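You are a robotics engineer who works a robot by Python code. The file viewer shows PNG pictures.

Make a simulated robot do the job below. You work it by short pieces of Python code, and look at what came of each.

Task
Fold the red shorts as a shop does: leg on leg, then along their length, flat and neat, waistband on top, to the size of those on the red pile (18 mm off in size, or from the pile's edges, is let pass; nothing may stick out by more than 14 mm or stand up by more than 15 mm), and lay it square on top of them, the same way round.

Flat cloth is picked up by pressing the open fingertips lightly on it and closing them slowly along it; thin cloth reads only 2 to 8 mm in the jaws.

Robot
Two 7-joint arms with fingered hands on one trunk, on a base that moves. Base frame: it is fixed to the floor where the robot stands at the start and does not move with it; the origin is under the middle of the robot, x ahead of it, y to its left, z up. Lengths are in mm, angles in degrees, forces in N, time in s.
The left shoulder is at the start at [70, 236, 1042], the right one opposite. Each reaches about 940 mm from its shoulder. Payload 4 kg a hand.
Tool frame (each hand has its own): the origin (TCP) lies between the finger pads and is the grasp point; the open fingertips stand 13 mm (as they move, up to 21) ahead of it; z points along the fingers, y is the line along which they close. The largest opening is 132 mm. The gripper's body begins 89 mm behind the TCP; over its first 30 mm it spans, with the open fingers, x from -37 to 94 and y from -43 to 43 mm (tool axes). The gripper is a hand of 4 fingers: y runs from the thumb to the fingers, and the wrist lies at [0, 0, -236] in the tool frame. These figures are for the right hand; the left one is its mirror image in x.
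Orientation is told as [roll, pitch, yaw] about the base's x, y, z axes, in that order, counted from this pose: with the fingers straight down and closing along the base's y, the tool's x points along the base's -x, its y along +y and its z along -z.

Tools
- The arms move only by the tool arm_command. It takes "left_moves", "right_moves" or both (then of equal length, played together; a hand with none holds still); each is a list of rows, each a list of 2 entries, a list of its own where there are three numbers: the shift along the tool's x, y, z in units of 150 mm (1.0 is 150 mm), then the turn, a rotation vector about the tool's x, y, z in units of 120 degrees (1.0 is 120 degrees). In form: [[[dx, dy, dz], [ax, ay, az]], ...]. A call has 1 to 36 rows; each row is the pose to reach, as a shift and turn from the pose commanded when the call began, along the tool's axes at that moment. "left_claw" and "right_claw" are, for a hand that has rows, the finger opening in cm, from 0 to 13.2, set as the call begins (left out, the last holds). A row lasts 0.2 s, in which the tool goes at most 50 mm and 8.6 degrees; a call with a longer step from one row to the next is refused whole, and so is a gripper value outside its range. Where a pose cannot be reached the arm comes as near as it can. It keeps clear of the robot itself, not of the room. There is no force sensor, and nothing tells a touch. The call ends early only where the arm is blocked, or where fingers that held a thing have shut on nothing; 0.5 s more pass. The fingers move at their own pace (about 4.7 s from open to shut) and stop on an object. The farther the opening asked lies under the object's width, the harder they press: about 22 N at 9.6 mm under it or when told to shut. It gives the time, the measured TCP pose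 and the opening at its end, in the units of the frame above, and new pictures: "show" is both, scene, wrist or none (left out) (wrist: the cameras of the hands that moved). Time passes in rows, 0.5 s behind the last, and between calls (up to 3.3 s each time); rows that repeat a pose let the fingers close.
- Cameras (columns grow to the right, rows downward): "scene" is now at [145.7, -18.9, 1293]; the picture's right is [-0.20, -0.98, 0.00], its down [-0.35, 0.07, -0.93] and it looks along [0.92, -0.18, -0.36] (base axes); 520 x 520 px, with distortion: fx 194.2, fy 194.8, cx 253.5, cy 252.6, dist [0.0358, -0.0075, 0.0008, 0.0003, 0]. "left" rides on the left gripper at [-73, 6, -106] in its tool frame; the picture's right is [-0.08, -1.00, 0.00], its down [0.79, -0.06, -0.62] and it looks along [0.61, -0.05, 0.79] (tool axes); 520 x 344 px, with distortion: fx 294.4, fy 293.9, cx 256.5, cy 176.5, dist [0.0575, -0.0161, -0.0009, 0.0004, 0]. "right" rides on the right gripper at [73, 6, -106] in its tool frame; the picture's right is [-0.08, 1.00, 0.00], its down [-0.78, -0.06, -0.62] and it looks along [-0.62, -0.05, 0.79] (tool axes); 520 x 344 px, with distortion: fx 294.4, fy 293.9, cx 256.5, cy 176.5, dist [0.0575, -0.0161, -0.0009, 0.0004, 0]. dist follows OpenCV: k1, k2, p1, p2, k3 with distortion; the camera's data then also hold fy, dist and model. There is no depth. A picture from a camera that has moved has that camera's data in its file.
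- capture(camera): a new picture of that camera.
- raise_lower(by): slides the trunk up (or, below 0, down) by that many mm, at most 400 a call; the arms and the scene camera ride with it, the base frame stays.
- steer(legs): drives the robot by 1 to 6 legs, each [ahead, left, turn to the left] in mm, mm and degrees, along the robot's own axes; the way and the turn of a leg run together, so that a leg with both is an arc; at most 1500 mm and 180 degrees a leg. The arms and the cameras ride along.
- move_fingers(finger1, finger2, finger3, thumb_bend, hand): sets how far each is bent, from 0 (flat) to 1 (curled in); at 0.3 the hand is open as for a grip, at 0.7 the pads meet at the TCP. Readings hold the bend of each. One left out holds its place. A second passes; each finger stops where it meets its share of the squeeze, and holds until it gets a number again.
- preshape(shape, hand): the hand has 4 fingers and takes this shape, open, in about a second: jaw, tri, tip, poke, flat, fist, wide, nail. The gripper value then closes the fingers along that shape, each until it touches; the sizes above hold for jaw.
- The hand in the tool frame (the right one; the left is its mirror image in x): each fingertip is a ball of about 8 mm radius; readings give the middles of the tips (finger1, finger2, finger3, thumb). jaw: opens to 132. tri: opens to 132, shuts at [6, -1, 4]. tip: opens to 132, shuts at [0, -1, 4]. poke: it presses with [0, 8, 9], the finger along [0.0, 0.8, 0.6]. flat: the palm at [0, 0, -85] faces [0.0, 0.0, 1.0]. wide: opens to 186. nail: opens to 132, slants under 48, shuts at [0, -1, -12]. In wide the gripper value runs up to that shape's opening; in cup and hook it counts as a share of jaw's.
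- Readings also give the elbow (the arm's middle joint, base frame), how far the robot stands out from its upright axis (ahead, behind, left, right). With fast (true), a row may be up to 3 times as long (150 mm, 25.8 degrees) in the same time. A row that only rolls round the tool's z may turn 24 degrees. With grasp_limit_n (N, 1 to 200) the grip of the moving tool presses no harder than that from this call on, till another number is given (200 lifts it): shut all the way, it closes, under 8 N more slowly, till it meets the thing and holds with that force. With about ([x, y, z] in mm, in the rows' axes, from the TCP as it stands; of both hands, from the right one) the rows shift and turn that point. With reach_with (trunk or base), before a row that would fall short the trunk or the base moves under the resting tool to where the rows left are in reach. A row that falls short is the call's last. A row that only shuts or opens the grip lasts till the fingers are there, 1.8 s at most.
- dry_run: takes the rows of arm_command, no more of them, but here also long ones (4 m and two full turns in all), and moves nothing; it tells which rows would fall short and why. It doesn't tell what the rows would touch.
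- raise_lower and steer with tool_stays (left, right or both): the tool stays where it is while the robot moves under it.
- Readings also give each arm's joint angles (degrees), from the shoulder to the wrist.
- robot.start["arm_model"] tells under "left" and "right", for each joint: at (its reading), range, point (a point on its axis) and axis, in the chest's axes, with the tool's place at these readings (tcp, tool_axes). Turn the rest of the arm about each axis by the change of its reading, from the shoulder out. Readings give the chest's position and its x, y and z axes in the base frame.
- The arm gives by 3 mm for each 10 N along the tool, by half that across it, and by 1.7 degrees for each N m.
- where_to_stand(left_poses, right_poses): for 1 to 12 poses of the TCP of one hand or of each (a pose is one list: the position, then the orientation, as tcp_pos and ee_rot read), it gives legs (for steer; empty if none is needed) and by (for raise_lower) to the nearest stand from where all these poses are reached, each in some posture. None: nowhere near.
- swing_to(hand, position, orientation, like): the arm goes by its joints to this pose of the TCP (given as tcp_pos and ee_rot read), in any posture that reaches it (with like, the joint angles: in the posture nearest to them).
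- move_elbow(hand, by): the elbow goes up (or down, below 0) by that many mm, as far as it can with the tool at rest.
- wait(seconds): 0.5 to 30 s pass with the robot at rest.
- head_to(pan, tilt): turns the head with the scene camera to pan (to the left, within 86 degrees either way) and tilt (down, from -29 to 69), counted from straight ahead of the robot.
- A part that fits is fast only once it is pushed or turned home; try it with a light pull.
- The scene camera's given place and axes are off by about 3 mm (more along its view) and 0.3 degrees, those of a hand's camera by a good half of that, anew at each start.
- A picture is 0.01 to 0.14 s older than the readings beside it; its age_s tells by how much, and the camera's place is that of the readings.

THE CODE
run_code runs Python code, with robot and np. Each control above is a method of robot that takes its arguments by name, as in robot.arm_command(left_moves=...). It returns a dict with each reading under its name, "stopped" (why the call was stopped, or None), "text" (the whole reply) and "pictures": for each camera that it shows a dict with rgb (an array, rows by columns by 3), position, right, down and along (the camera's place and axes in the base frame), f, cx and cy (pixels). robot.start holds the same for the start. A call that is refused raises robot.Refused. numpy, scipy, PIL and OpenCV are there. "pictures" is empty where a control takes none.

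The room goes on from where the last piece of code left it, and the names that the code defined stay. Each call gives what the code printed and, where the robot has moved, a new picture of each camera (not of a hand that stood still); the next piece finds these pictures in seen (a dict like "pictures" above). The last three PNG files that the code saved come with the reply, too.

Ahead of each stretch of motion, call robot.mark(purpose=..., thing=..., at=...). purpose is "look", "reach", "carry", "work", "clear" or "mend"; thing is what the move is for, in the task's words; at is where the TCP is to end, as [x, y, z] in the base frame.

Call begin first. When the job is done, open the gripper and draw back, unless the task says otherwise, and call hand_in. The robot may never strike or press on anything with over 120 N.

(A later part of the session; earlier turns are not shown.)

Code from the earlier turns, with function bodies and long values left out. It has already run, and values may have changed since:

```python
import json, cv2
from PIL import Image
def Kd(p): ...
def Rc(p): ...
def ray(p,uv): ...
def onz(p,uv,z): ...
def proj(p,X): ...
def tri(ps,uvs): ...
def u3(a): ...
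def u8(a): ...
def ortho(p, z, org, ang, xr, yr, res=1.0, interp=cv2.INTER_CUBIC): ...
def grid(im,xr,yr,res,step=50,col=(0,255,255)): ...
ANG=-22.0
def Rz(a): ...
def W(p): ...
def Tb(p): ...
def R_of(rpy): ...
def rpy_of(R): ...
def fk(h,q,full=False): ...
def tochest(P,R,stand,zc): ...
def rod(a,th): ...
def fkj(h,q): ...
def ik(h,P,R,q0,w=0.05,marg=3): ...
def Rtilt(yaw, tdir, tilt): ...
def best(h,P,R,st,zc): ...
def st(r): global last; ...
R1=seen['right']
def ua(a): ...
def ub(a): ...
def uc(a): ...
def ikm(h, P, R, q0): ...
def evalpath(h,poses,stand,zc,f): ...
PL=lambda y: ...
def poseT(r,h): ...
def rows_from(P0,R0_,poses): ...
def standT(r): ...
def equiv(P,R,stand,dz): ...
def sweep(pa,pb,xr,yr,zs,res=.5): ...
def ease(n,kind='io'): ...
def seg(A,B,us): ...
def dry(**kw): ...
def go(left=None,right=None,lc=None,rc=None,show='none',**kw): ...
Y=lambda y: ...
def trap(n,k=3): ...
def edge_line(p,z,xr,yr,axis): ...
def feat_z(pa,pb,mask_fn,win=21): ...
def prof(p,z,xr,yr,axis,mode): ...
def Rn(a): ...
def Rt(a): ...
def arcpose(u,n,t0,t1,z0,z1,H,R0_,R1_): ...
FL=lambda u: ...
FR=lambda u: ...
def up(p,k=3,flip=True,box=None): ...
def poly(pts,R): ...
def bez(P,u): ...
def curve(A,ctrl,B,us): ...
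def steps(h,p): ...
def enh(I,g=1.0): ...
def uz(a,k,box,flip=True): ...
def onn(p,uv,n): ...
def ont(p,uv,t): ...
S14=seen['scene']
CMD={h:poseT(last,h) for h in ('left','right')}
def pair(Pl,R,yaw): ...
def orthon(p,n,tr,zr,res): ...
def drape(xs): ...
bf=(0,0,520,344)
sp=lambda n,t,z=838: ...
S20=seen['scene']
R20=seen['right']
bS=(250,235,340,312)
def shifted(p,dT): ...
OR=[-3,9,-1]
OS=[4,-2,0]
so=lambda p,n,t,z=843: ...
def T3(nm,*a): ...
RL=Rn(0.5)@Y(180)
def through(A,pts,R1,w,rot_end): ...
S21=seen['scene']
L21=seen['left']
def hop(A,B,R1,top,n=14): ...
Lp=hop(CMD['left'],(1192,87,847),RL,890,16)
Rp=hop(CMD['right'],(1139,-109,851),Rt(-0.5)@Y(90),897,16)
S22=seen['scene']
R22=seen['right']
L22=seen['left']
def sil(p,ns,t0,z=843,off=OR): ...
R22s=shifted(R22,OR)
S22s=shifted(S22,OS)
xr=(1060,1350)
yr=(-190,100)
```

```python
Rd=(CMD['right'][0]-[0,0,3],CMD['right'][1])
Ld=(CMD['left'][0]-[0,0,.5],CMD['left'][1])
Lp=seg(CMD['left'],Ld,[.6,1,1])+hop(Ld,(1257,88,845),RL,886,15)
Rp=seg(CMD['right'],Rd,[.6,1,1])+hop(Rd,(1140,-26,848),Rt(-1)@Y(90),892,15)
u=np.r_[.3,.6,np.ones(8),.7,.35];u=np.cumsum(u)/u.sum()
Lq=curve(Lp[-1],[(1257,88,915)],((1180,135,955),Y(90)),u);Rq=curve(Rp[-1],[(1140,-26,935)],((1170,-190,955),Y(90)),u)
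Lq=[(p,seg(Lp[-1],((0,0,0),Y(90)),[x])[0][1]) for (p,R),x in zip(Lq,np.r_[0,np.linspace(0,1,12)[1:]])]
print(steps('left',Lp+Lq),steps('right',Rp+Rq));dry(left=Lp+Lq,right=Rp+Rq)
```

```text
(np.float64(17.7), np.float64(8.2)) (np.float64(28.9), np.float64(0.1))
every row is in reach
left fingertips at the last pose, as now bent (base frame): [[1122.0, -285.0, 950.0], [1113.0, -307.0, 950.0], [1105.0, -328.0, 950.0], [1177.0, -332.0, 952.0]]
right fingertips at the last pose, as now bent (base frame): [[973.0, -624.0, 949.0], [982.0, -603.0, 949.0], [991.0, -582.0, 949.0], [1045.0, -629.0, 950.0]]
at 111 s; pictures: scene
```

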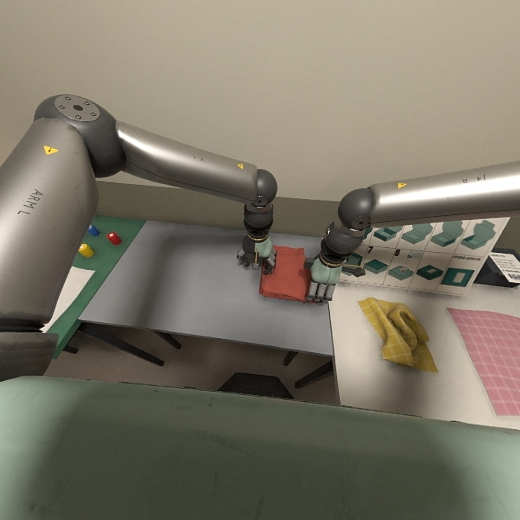

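```python
robot.mark(purpose='work',thing='red shorts',at=W(Lp[-1][0]).tolist())
r=go(left=Lp,right=Rp,show='wrist');R23=r['pictures']['right'];L23=r['pictures']['left']
u=np.r_[.3,.6,np.ones(9),.7,.35];u=np.cumsum(u)/u.sum()
Lq=curve(CMD['left'],[(1257,88,915)],((1195,175,935),Y(90)),u);Rq=curve(CMD['right'],[(1140,-26,950)],((1185,-250,945),Y(90)),u)
Lq=[(p,seg(CMD['left'],((0,0,0),Y(90)),[x])[0][1]) for (p,R),x in zip(Lq,np.linspace(0,1,13))]
print(steps('left',Lq),steps('right',Rq));dry(left=Lq,right=Rq)
robot.mark(purpose='clear',thing='red shorts',at=W(Lq[-1][0]).tolist())
r=go(left=Lq,right=Rq)
```

```text
t 115.5 stopped None base [648.0, -226.4, -19.1] [685.6  32.8] chest z 1203.9
  left T [1257.4   85.4  850.1] rpyT [   0.1    0.  -179.9] open 50.2 q [104, 5, -121, 79, -63, 19, 72]
  right T [1140.   -25.7  852.2] rpyT [-1.2 -0.3 90.1] open 50.8 q [108, 21, -119, 114, -62, 5, 4]
    left meas-cmd [ 0.4 -2.6  5.1] tips [[-22.4, 32.1, 4.7], [0.4, 32.5, 4.8], [22.7, 31.7, 4.7], [-0.1, -35.5, 3.3]]
    right meas-cmd [0.  0.3 4.2] tips [[22.3, 32.5, 4.5], [0.1, 32.2, 5.4], [-22.7, 33.0, 5.2], [0.3, -35.1, 2.5]]
(np.float64(17.5), np.float64(7.5)) (np.float64(35.9), np.float64(0.1))
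every row is in reach
left fingertips at the last pose, as now bent (base frame): [[1152.0, -254.0, 930.0], [1143.0, -275.0, 930.0], [1135.0, -297.0, 930.0], [1205.0, -301.0, 932.0]]
right fingertips at the last pose, as now bent (base frame): [[965.0, -686.0, 939.0], [973.0, -664.0, 939.0], [982.0, -643.0, 939.0], [1036.0, -690.0, 941.0]]
t 119.2 stopped None base [648.0, -226.4, -19.1] [685.6  32.8] chest z 1202.7
  left T [1194.9  172.8  934.8] rpyT [ 0.   0.1 90. ] open 50.8 q [123, 21, -127, 106, -58, 23, -12]
  right T [1184.4 -250.9  943.6] rpyT [-0.2 -0.2 89.9] open 50.2 q [126, 52, -129, 114, -73, 16, -30]
    left meas-cmd [-0.1 -2.2 -0.2] tips [[-22.9, 32.8, 5.2], [0.2, 33.0, 4.8], [22.4, 33.5, 4.9], [-0.1, -35.5, 3.3]]
    right meas-cmd [-0.6 -0.9 -1.4] tips [[22.3, 32.5, 4.5], [0.1, 32.2, 5.4], [-22.7, 33.0, 5.2], [-0.1, -35.3, 3.9]]
at 119 s; pictures: scene, right, left
```

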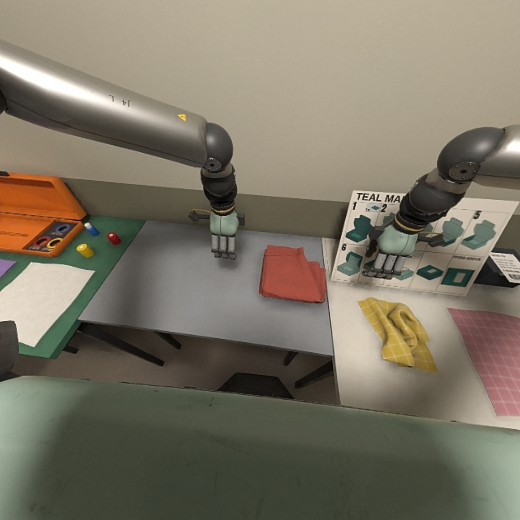

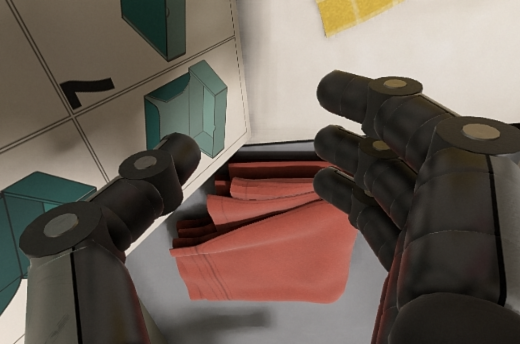

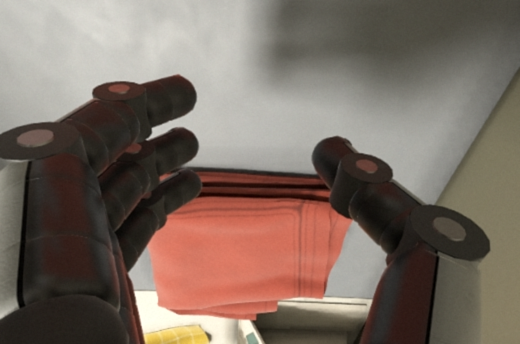

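```python
S24=seen['scene'];R24=seen['right'];L24=seen['left']
bL=(135,160,375,330);bR=(155,145,375,315)
Image.fromarray(enh(up(L24,7,True,bL),.85)).save('a.png')
Image.fromarray(enh(up(R24,7,True,bR),.85)).save('b.png')
Rs=shifted(R24,OR);Ss=shifted(S24,OS)
xr=(1060,1350);yr=(-190,100)
Image.fromarray(np.hstack([grid(ortho(p,846,(0,0),ANG,xr,yr,.45),xr,yr,.45,20) for p in (Ss,L24,Rs)])).save('c.png')
print('centre fold',sil(R24,range(1100,1300,10),52))
print(Tb(L24['position']),Tb(Rs['position']))
```

```text
centre fold [(1096, np.float64(839.3)), (1110, np.float64(849.6)), (1120, np.float64(851.1)), (1129, np.float64(850.0)), (1138, np.float64(848.4)), (1148, np.float64(847.2)), (1157, np.float64(846.6)), (1167, np.float64(846.2)), (1177, np.float64(846.0)), (1187, np.float64(845.3)), (1197, np.float64(845.3)), (1207, np.float64(844.9)), (1217, np.float64(843.8)), (1227, np.float64(842.7)), (1237, np.float64(842.1)), (1247, np.float64(841.7)), (1257, np.float64(841.9)), (1267, np.float64(841.6)), (1278, np.float64(839.3)), (1288, np.float64(839.7))]
[1189.4  246.7 1040.9] [1175.8 -314.8 1049.4]
at 119 s; pictures: a.png, b.png, c.png
```

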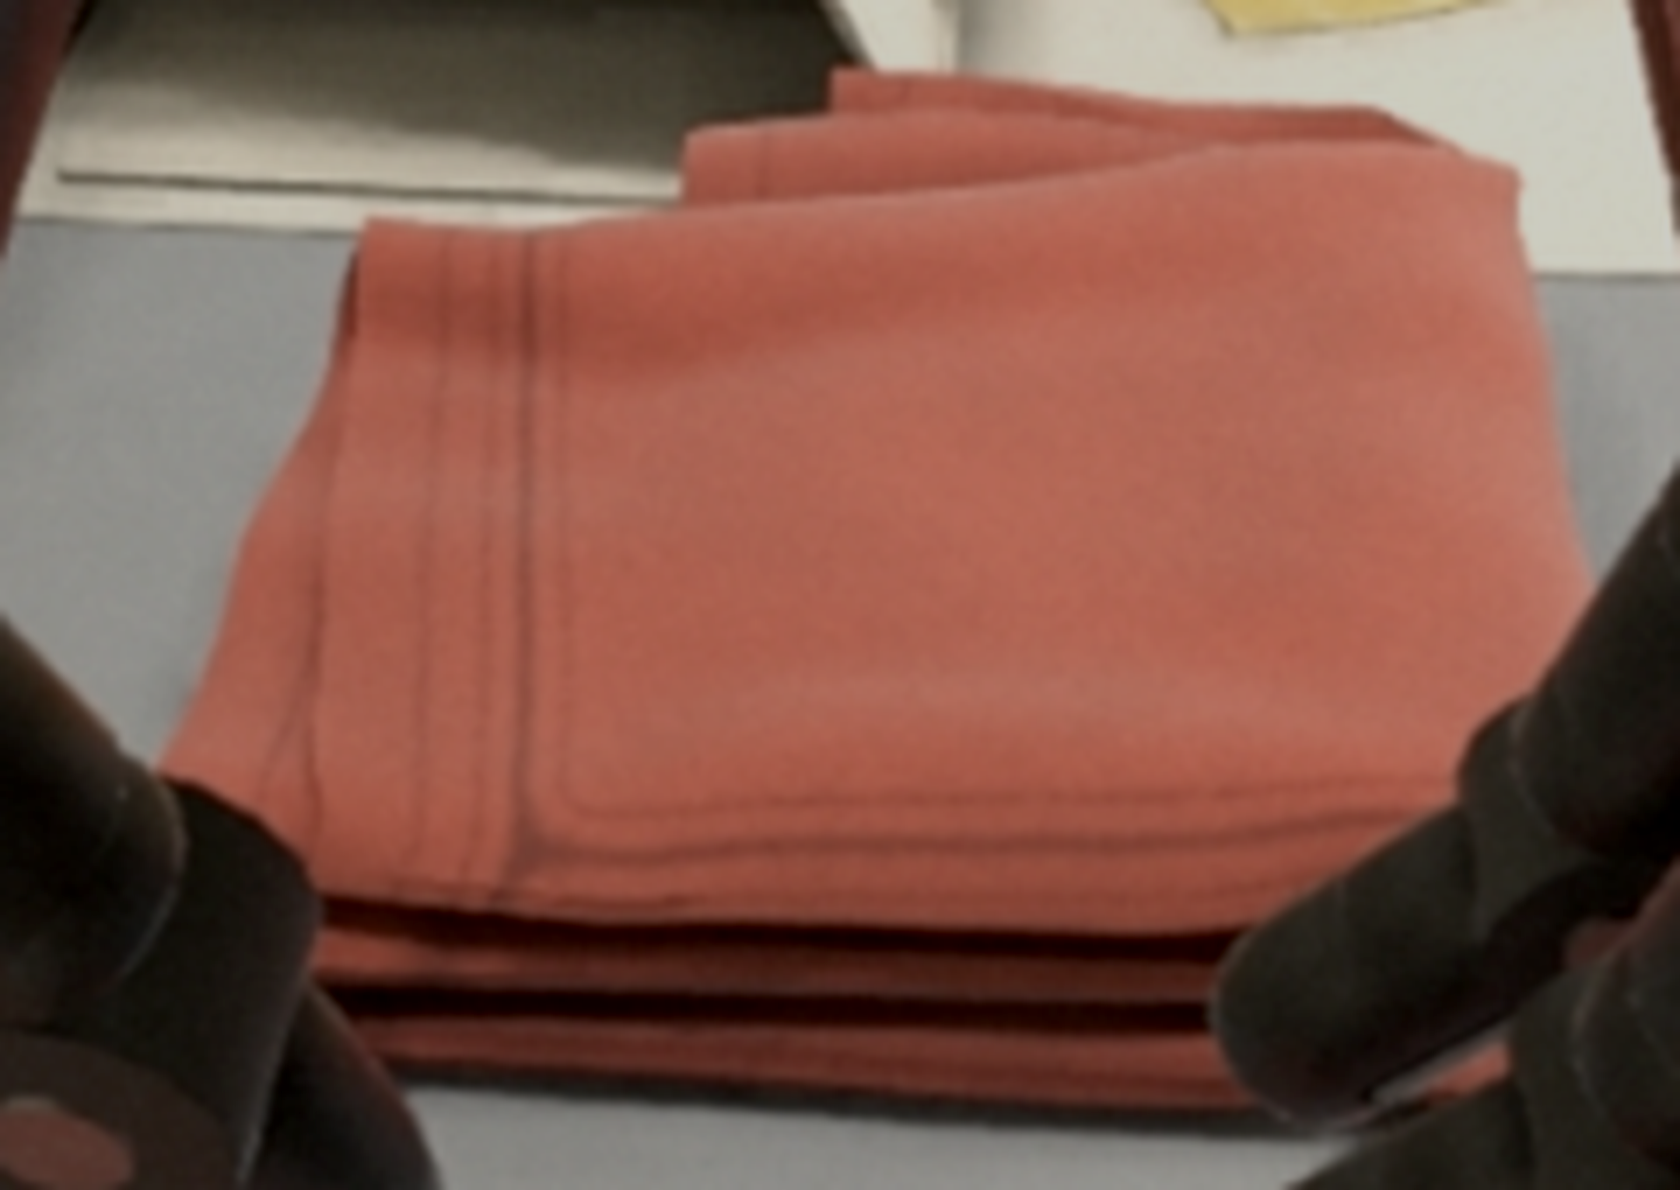

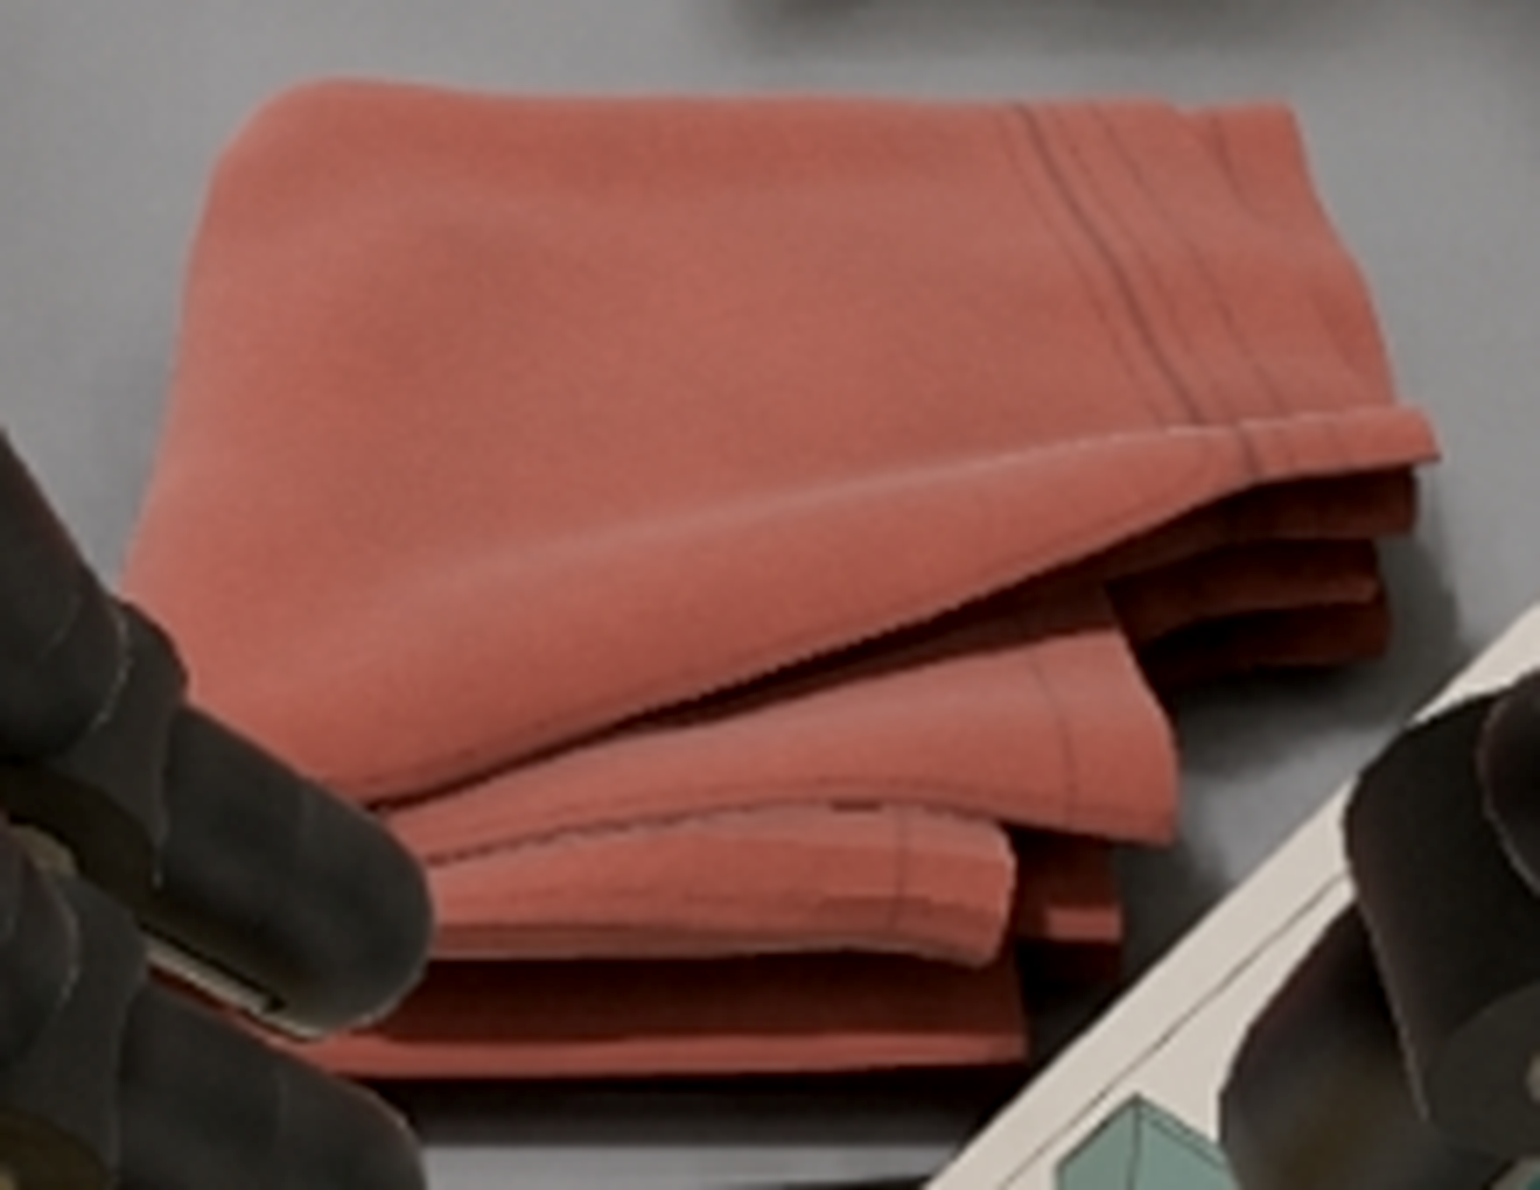

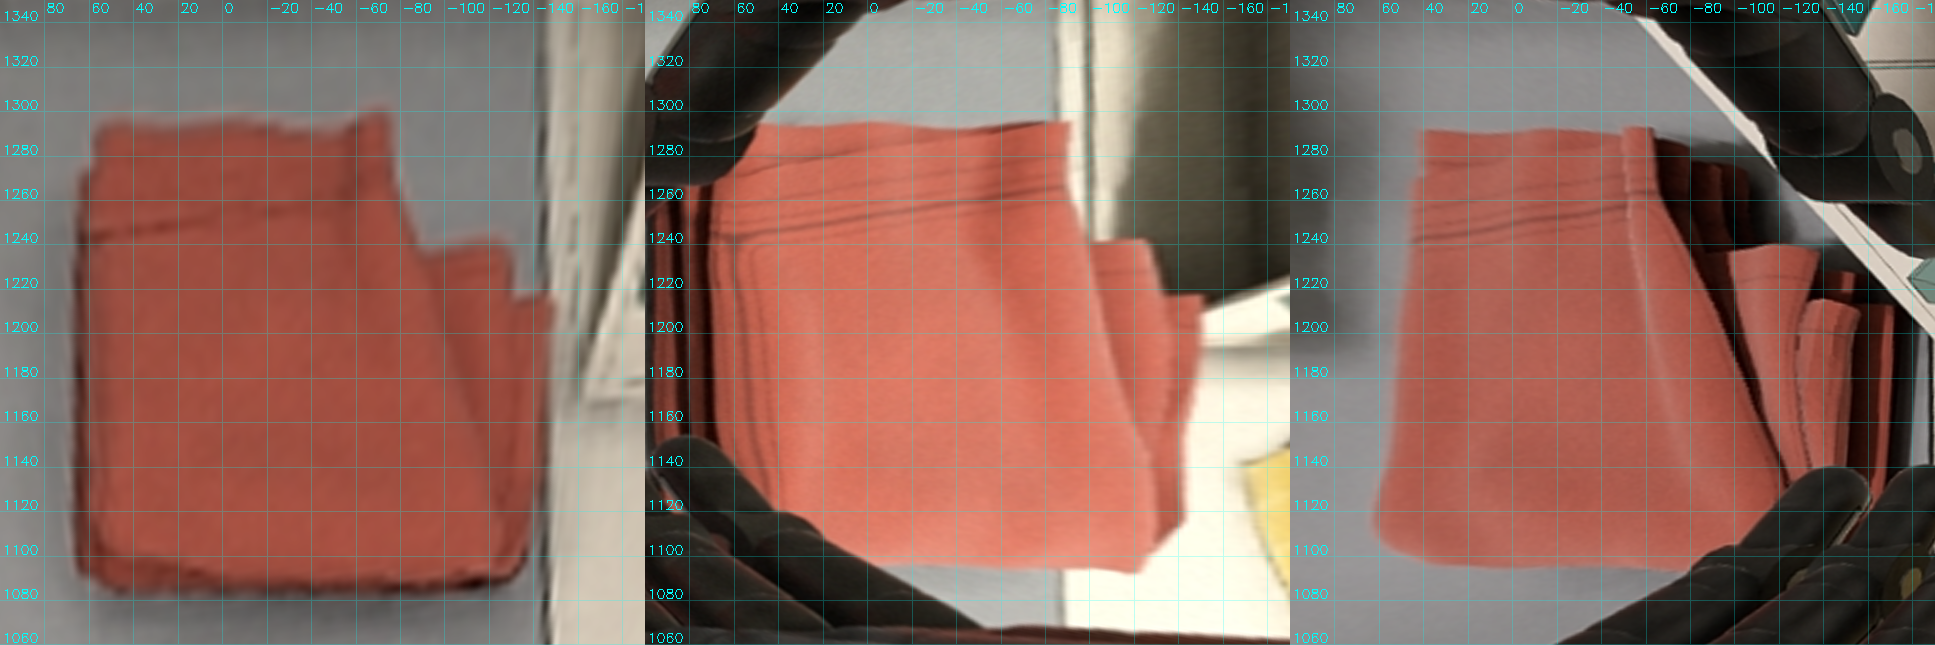

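```python
T3('blade top',(L24,uz((368,217),7,bL)),(Rs,uz((1418,410),7,bR)))
T3('blade top seam',(L24,uz((532,232),7,bL)),(Rs,uz((1240,425),7,bR)))
T3('blade top stitch',(L24,uz((447,228),7,bL)),(Rs,uz((1328,417),7,bR)))
T3('outer hem stitch',(L24,uz((907,73),7,bL)),(Rs,uz((903,845),7,bR)))
T3('inner hem stitch',(L24,uz((768,125),7,bL)),(Rs,uz((1052,700),7,bR)))
T3('band centre',(L24,uz((565,790),7,bL)),(Rs,uz((1003,115),7,bR)))
# height profile along the waistband seam, by plane sweep
def line_n(p,z,t,n0,n1):
    I=ortho(p,z,(0,0),ANG,(n0,n1),(t-3,t+3),.2).astype(float).sum(2).mean(1);I=cv2.GaussianBlur(I[:,None],(0,0),3)[:,0];return n1-np.argmin(I)*.2
for t in (45,30,15,0,-15,-30,-42):
    zs=np.arange(830,860,1.);d=[line_n(L24,z,t,1236,1270)-line_n(Ss,z,t,1236,1270) for z in zs];c=np.polyfit(zs,d,1);print(t,round(-c[1]/c[0],1),end=' | ')
print()
# far silhouette seen from the left, against the edge's place in the scene picture
for n in (1110,1130,1150,1170,1190,1210,1230,1250,1270,1285):
    pass
for nm,a in [('ridge',[(700,205),(900,190),(1100,170),(1230,148),(1400,142),(1515,172)])]:
    for t in (-80,-95,-110):print(t,ont(L24,uz(a,7,bL),t).round().tolist())
print('ridge from right',[ont(Rs,uz([(1100,435),(900,468),(700,515),(480,565)],7,bR),t).round().tolist() for t in (-60,-70,-80)])
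print('pile top check');T3('pile hem corner',(Rs,uz((1120,908),7,bR)),(shifted(R20,OR),uz((1263,998),6,(120,60,380,280))),(shifted(R1,OR),ua((1350,555))))
d=np.abs(S24['rgb'].astype(int)-S14['rgb']).sum(2)
Image.fromarray(np.hstack([up(S14,2,False,(0,150,520,420)).copy()])).save('a.png')
Image.fromarray(np.vstack([up(S14,3,False,(0,160,520,420)),up(S24,3,False,(0,160,520,420))])).save('a.png')
```

```text
blade top [1286.4  -66.9  859.3] [1.4, 1.4]
blade top seam [1259.7  -67.   858.2] [1.2, 1.2]
blade top stitch [1273.3  -66.3  858.4] [1.5, 1.5]
outer hem stitch [1201.9 -139.8  850.8] [1.0, 1.0]
inner hem stitch [1225.2 -116.2  852.1] [1.6, 1.6]
band centre [1239.6   46.   843.5] [0.3, 0.3]
45 845.8 | 30 845.5 | 15 845.4 | 0 851.0 | -15 845.7 | -30 843.6 | -42 849.5 | 
-80 [[1235.0, -80.0, 857.0], [1201.0, -80.0, 861.0], [1169.0, -80.0, 866.0], [1149.0, -80.0, 870.0], [1122.0, -80.0, 872.0], [1103.0, -80.0, 868.0]]
-95 [[1237.0, -95.0, 849.0], [1202.0, -95.0, 853.0], [1168.0, -95.0, 858.0], [1147.0, -95.0, 862.0], [1119.0, -95.0, 864.0], [1099.0, -95.0, 860.0]]
-110 [[1239.0, -110.0, 840.0], [1202.0, -110.0, 845.0], [1167.0, -110.0, 850.0], [1145.0, -110.0, 854.0], [1116.0, -110.0, 856.0], [1095.0, -110.0, 852.0]]
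ridge from right [[[1239.0, -60.0, 852.0], [1209.0, -60.0, 848.0], [1178.0, -60.0, 840.0], [1143.0, -60.0, 833.0]], [[1237.0, -70.0, 860.0], [1208.0, -70.0, 855.0], [1178.0, -70.0, 849.0], [1144.0, -70.0, 841.0]], [[1234.0, -80.0, 867.0], [1206.0, -80.0, 863.0], [1178.0, -80.0, 857.0], [1145.0, -80.0, 850.0]]]
pile top check
pile hem corner [1233.6 -132.7  825.7] [0.6, 1.6, 1.6]
at 119 s; pictures: a.png
```

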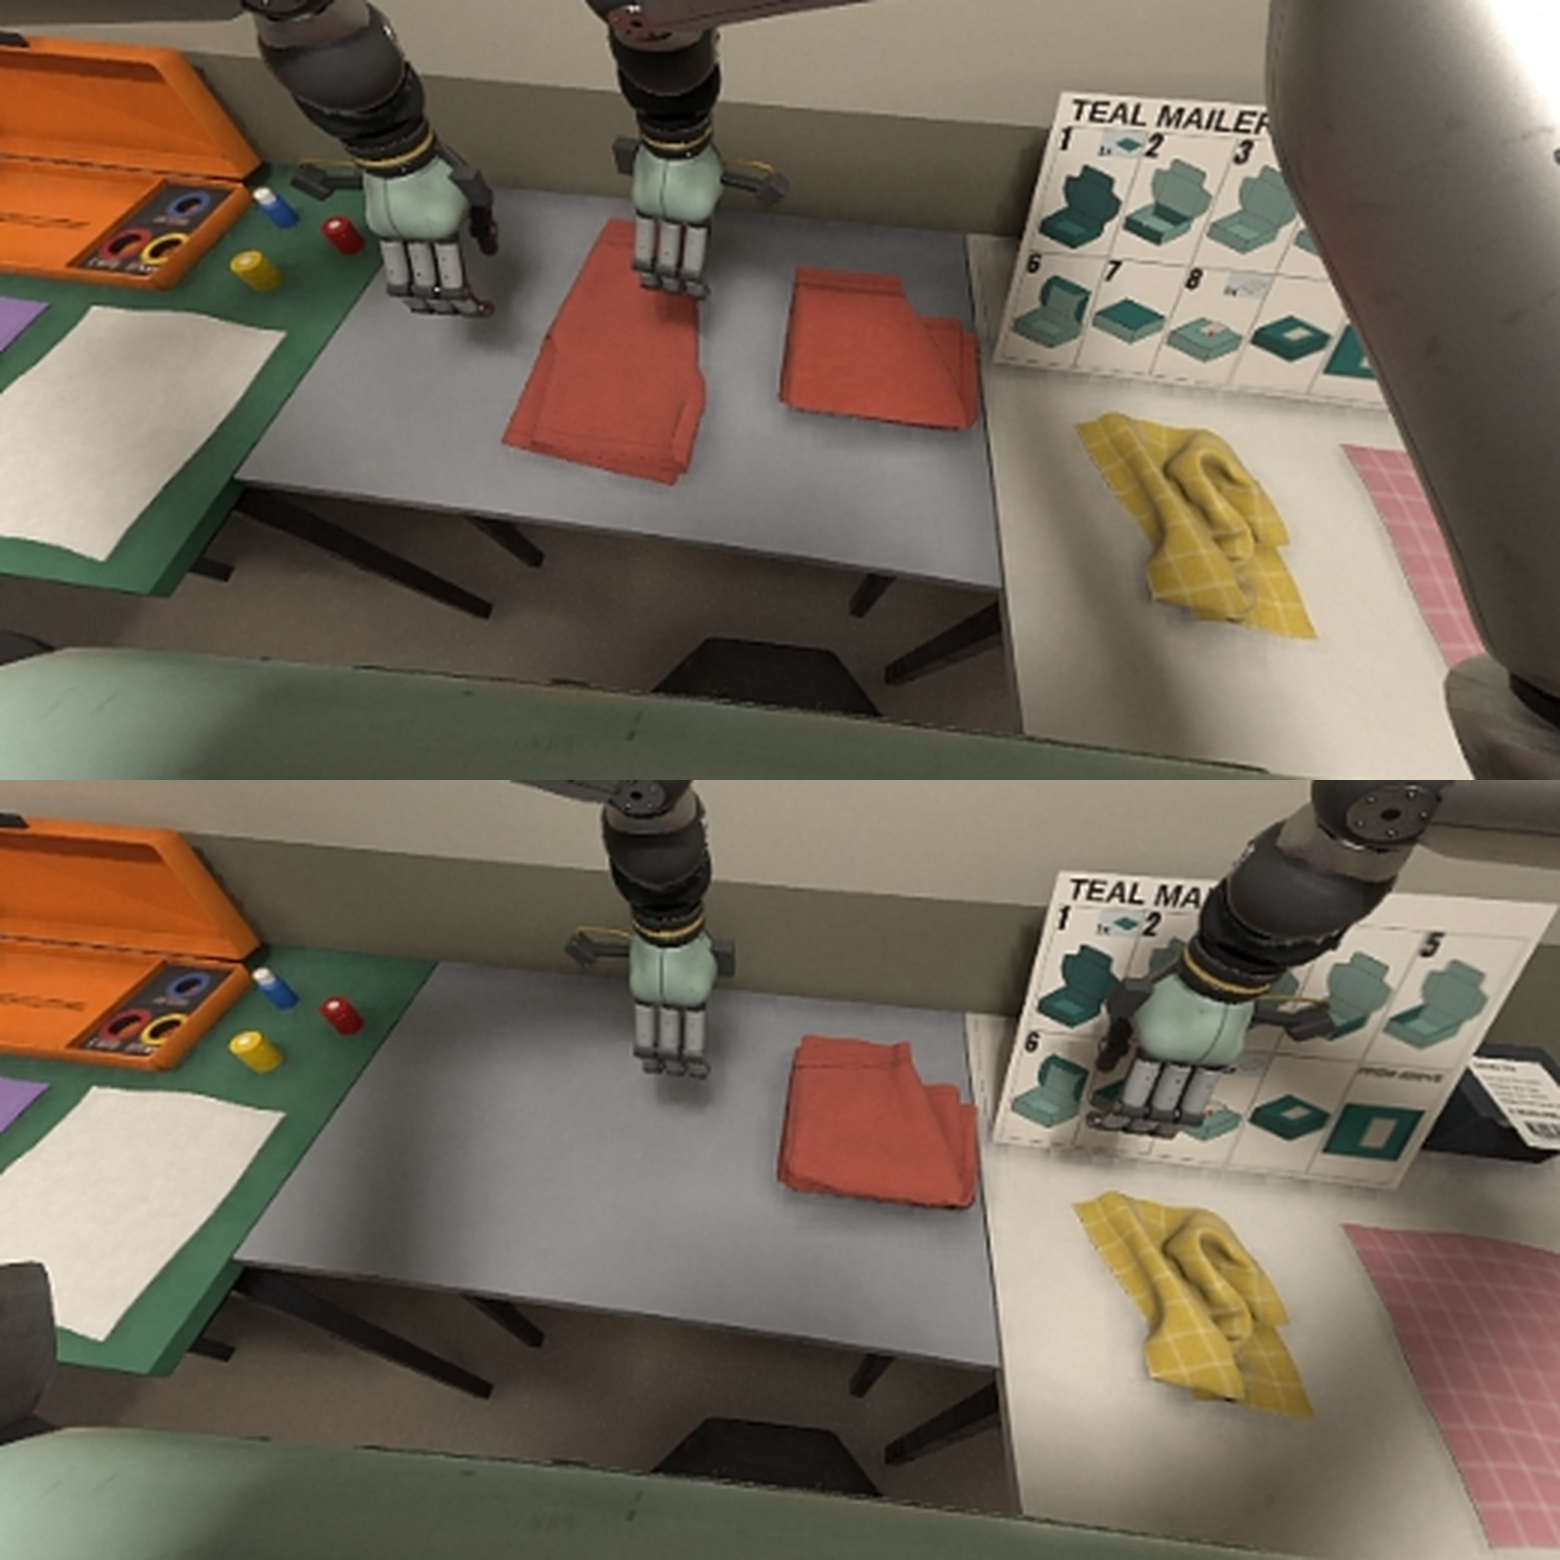

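```python
print(CMD)
from PIL import Image
Image.fromarray(S24['rgb']).resize((1560,1560),Image.LANCZOS).save('s.png')
Image.fromarray(L24['rgb']).resize((1560,1032),Image.LANCZOS).save('l.png')
Image.fromarray(R24['rgb']).resize((1560,1032),Image.LANCZOS).save('r.png')
```

```text
{'left': (array([1195.,  175.,  935.]), array([[-0., -1., -0.],
       [-1.,  0., -0.],
       [ 0.,  0., -1.]])), 'right': (array([1185., -250.,  945.]), array([[-0., -1.,  0.],
       [-1.,  0., -0.],
       [ 0., -0., -1.]]))}
at 119 s; pictures: s.png, l.png, r.png
```

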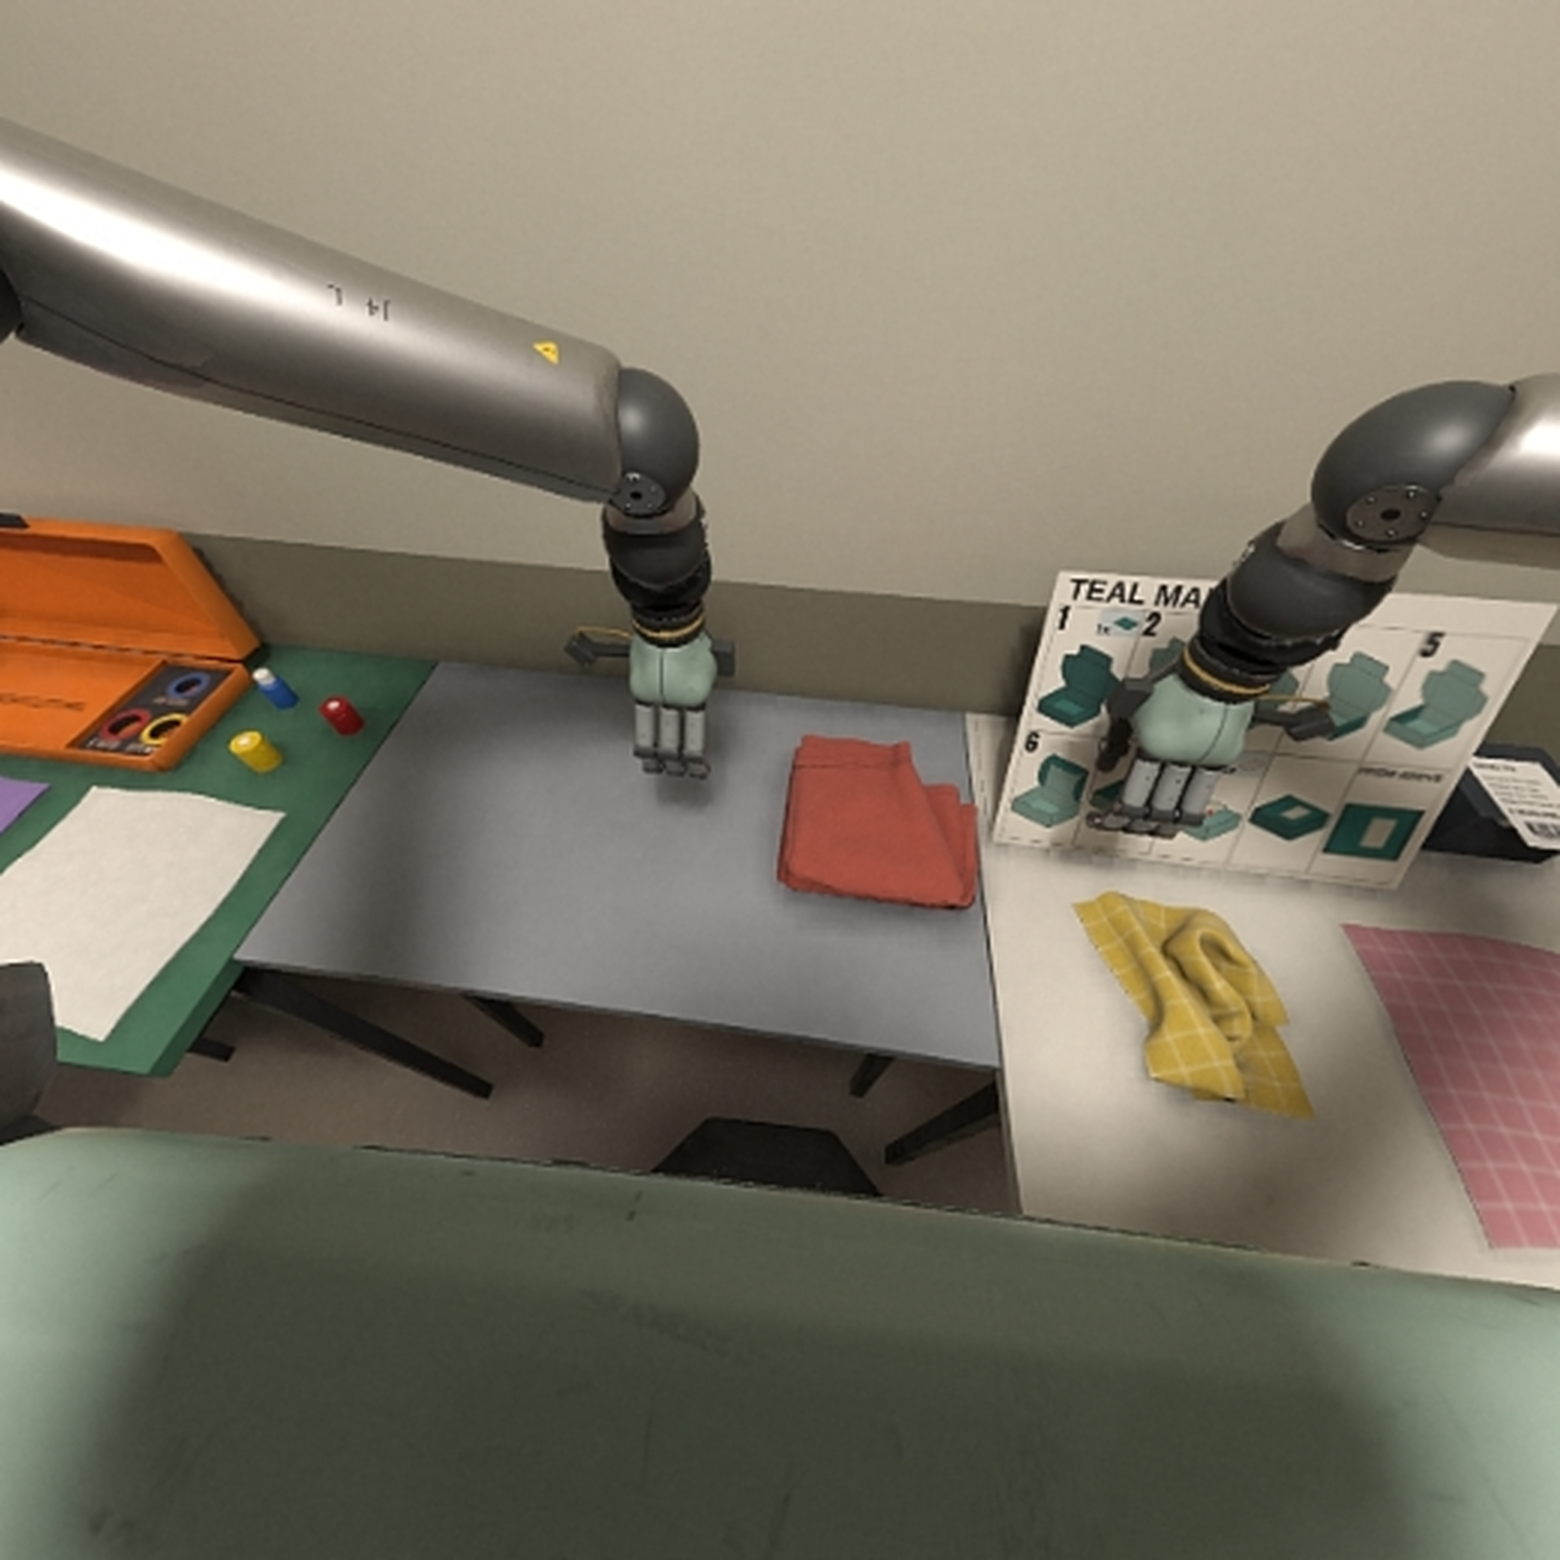

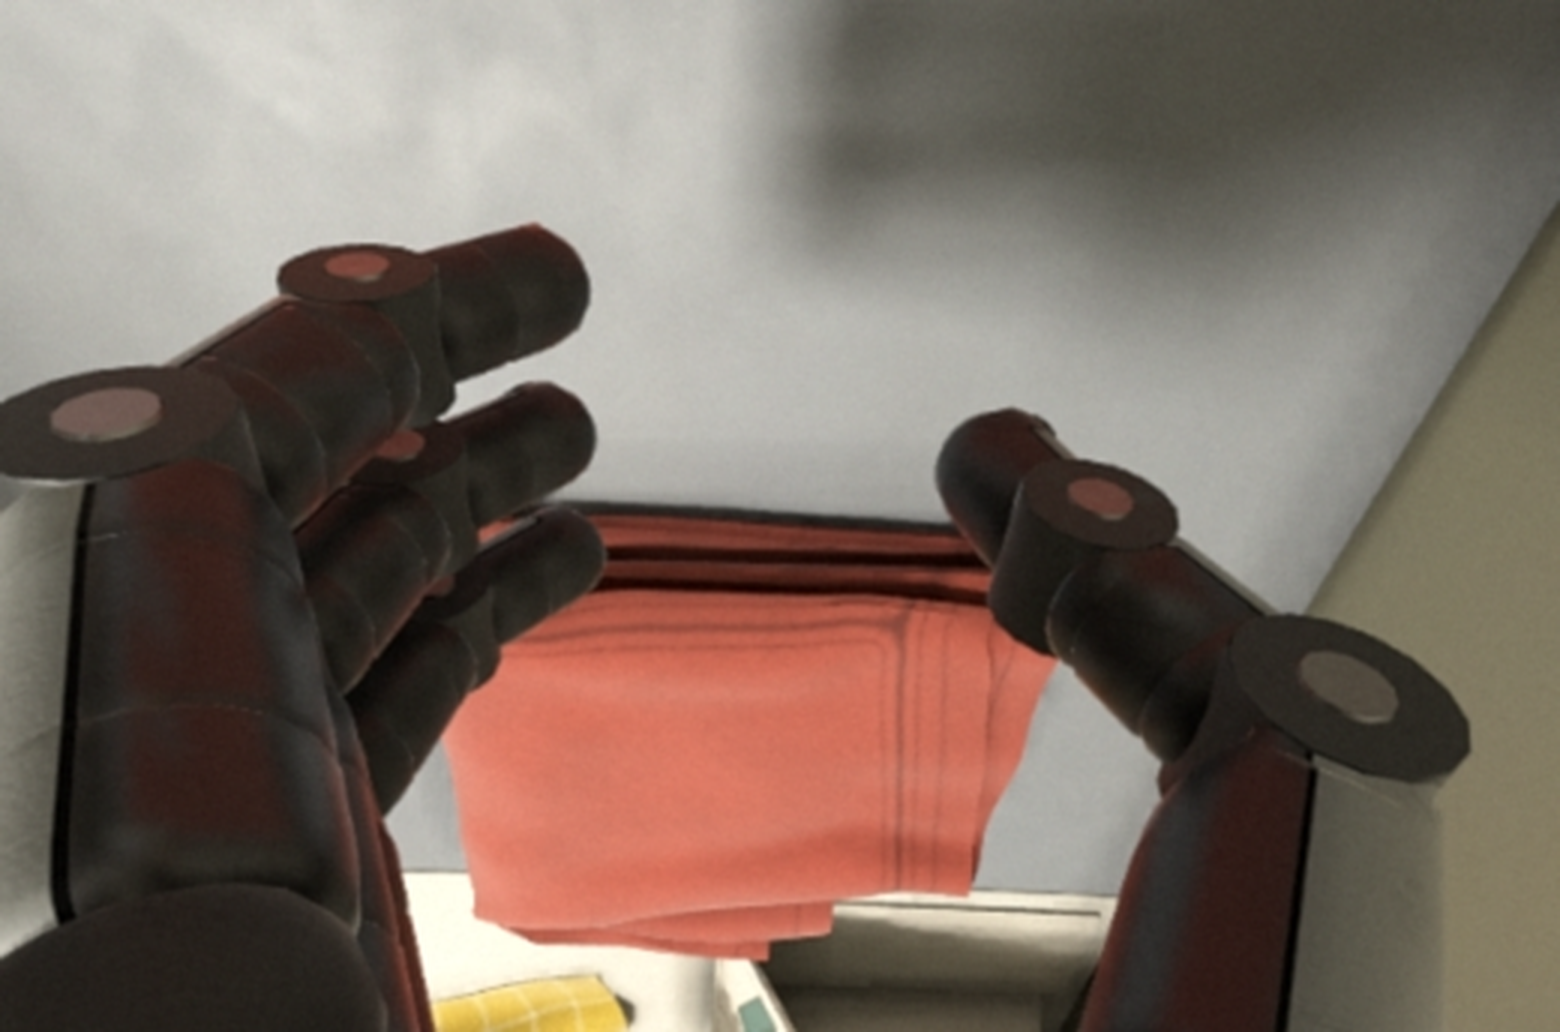

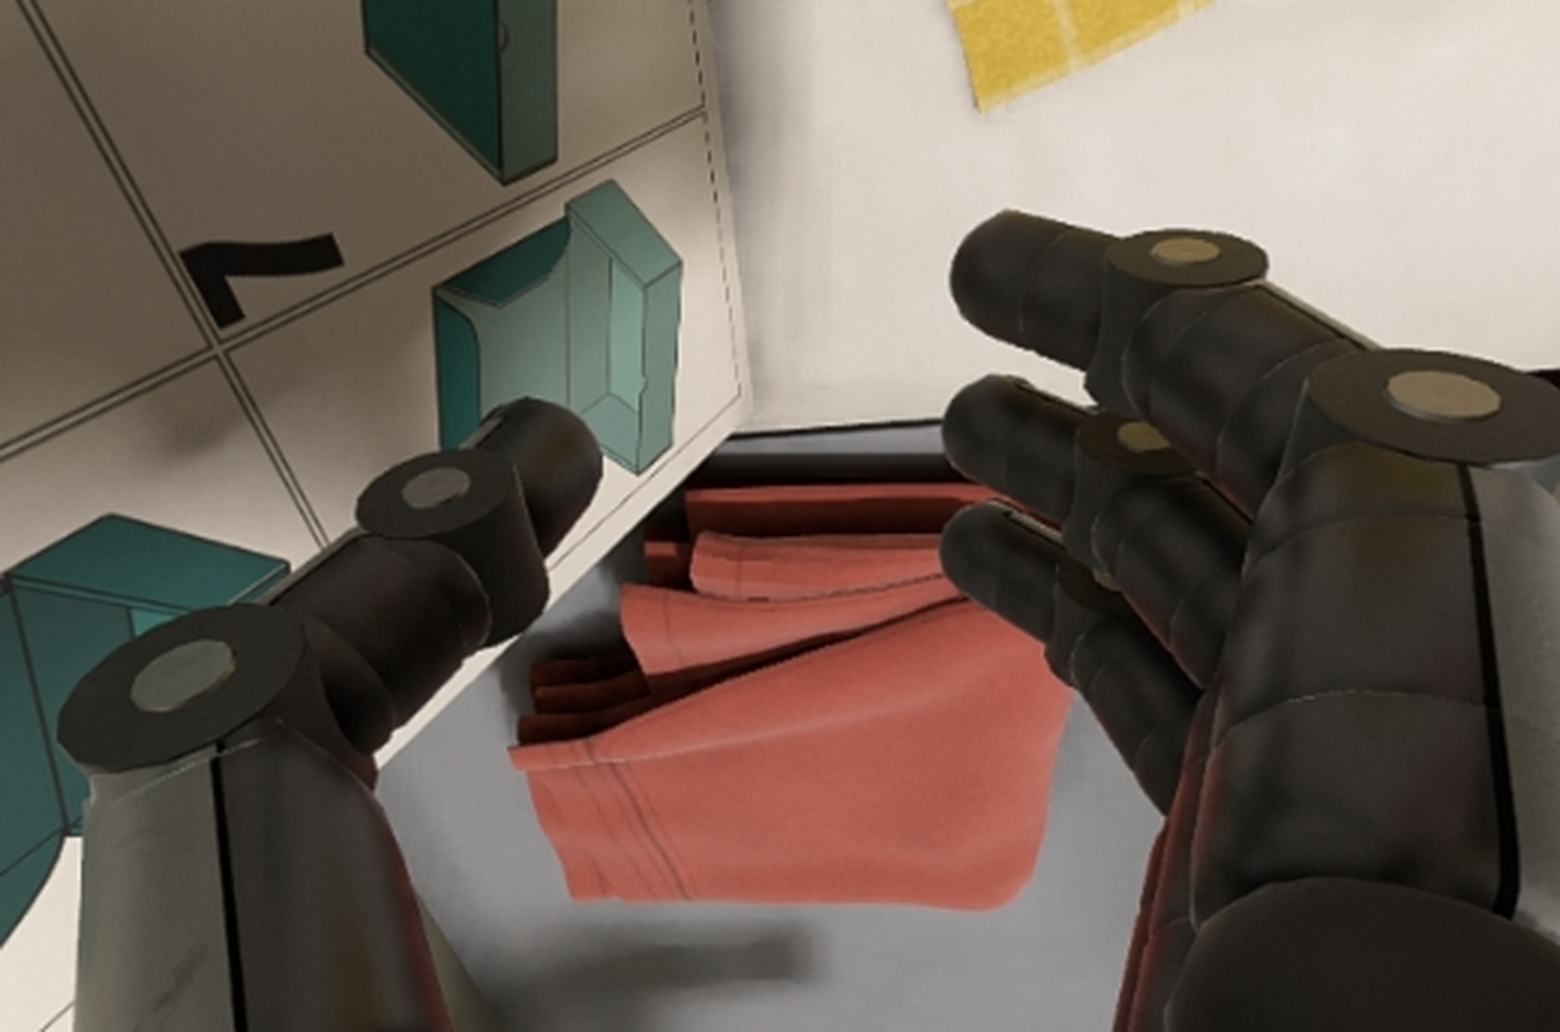

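```python
Image.fromarray(enh(up(L24,7,True,bL)) if False else up(L24,7,True,bL)).save('l.png')
Image.fromarray(up(R24,7,True,bR)).save('r.png')
Image.fromarray(up(S24,16,False,(245,230,340,315))).save('s.png')
```

```text
at 119 s; pictures: l.png, r.png, s.png
```

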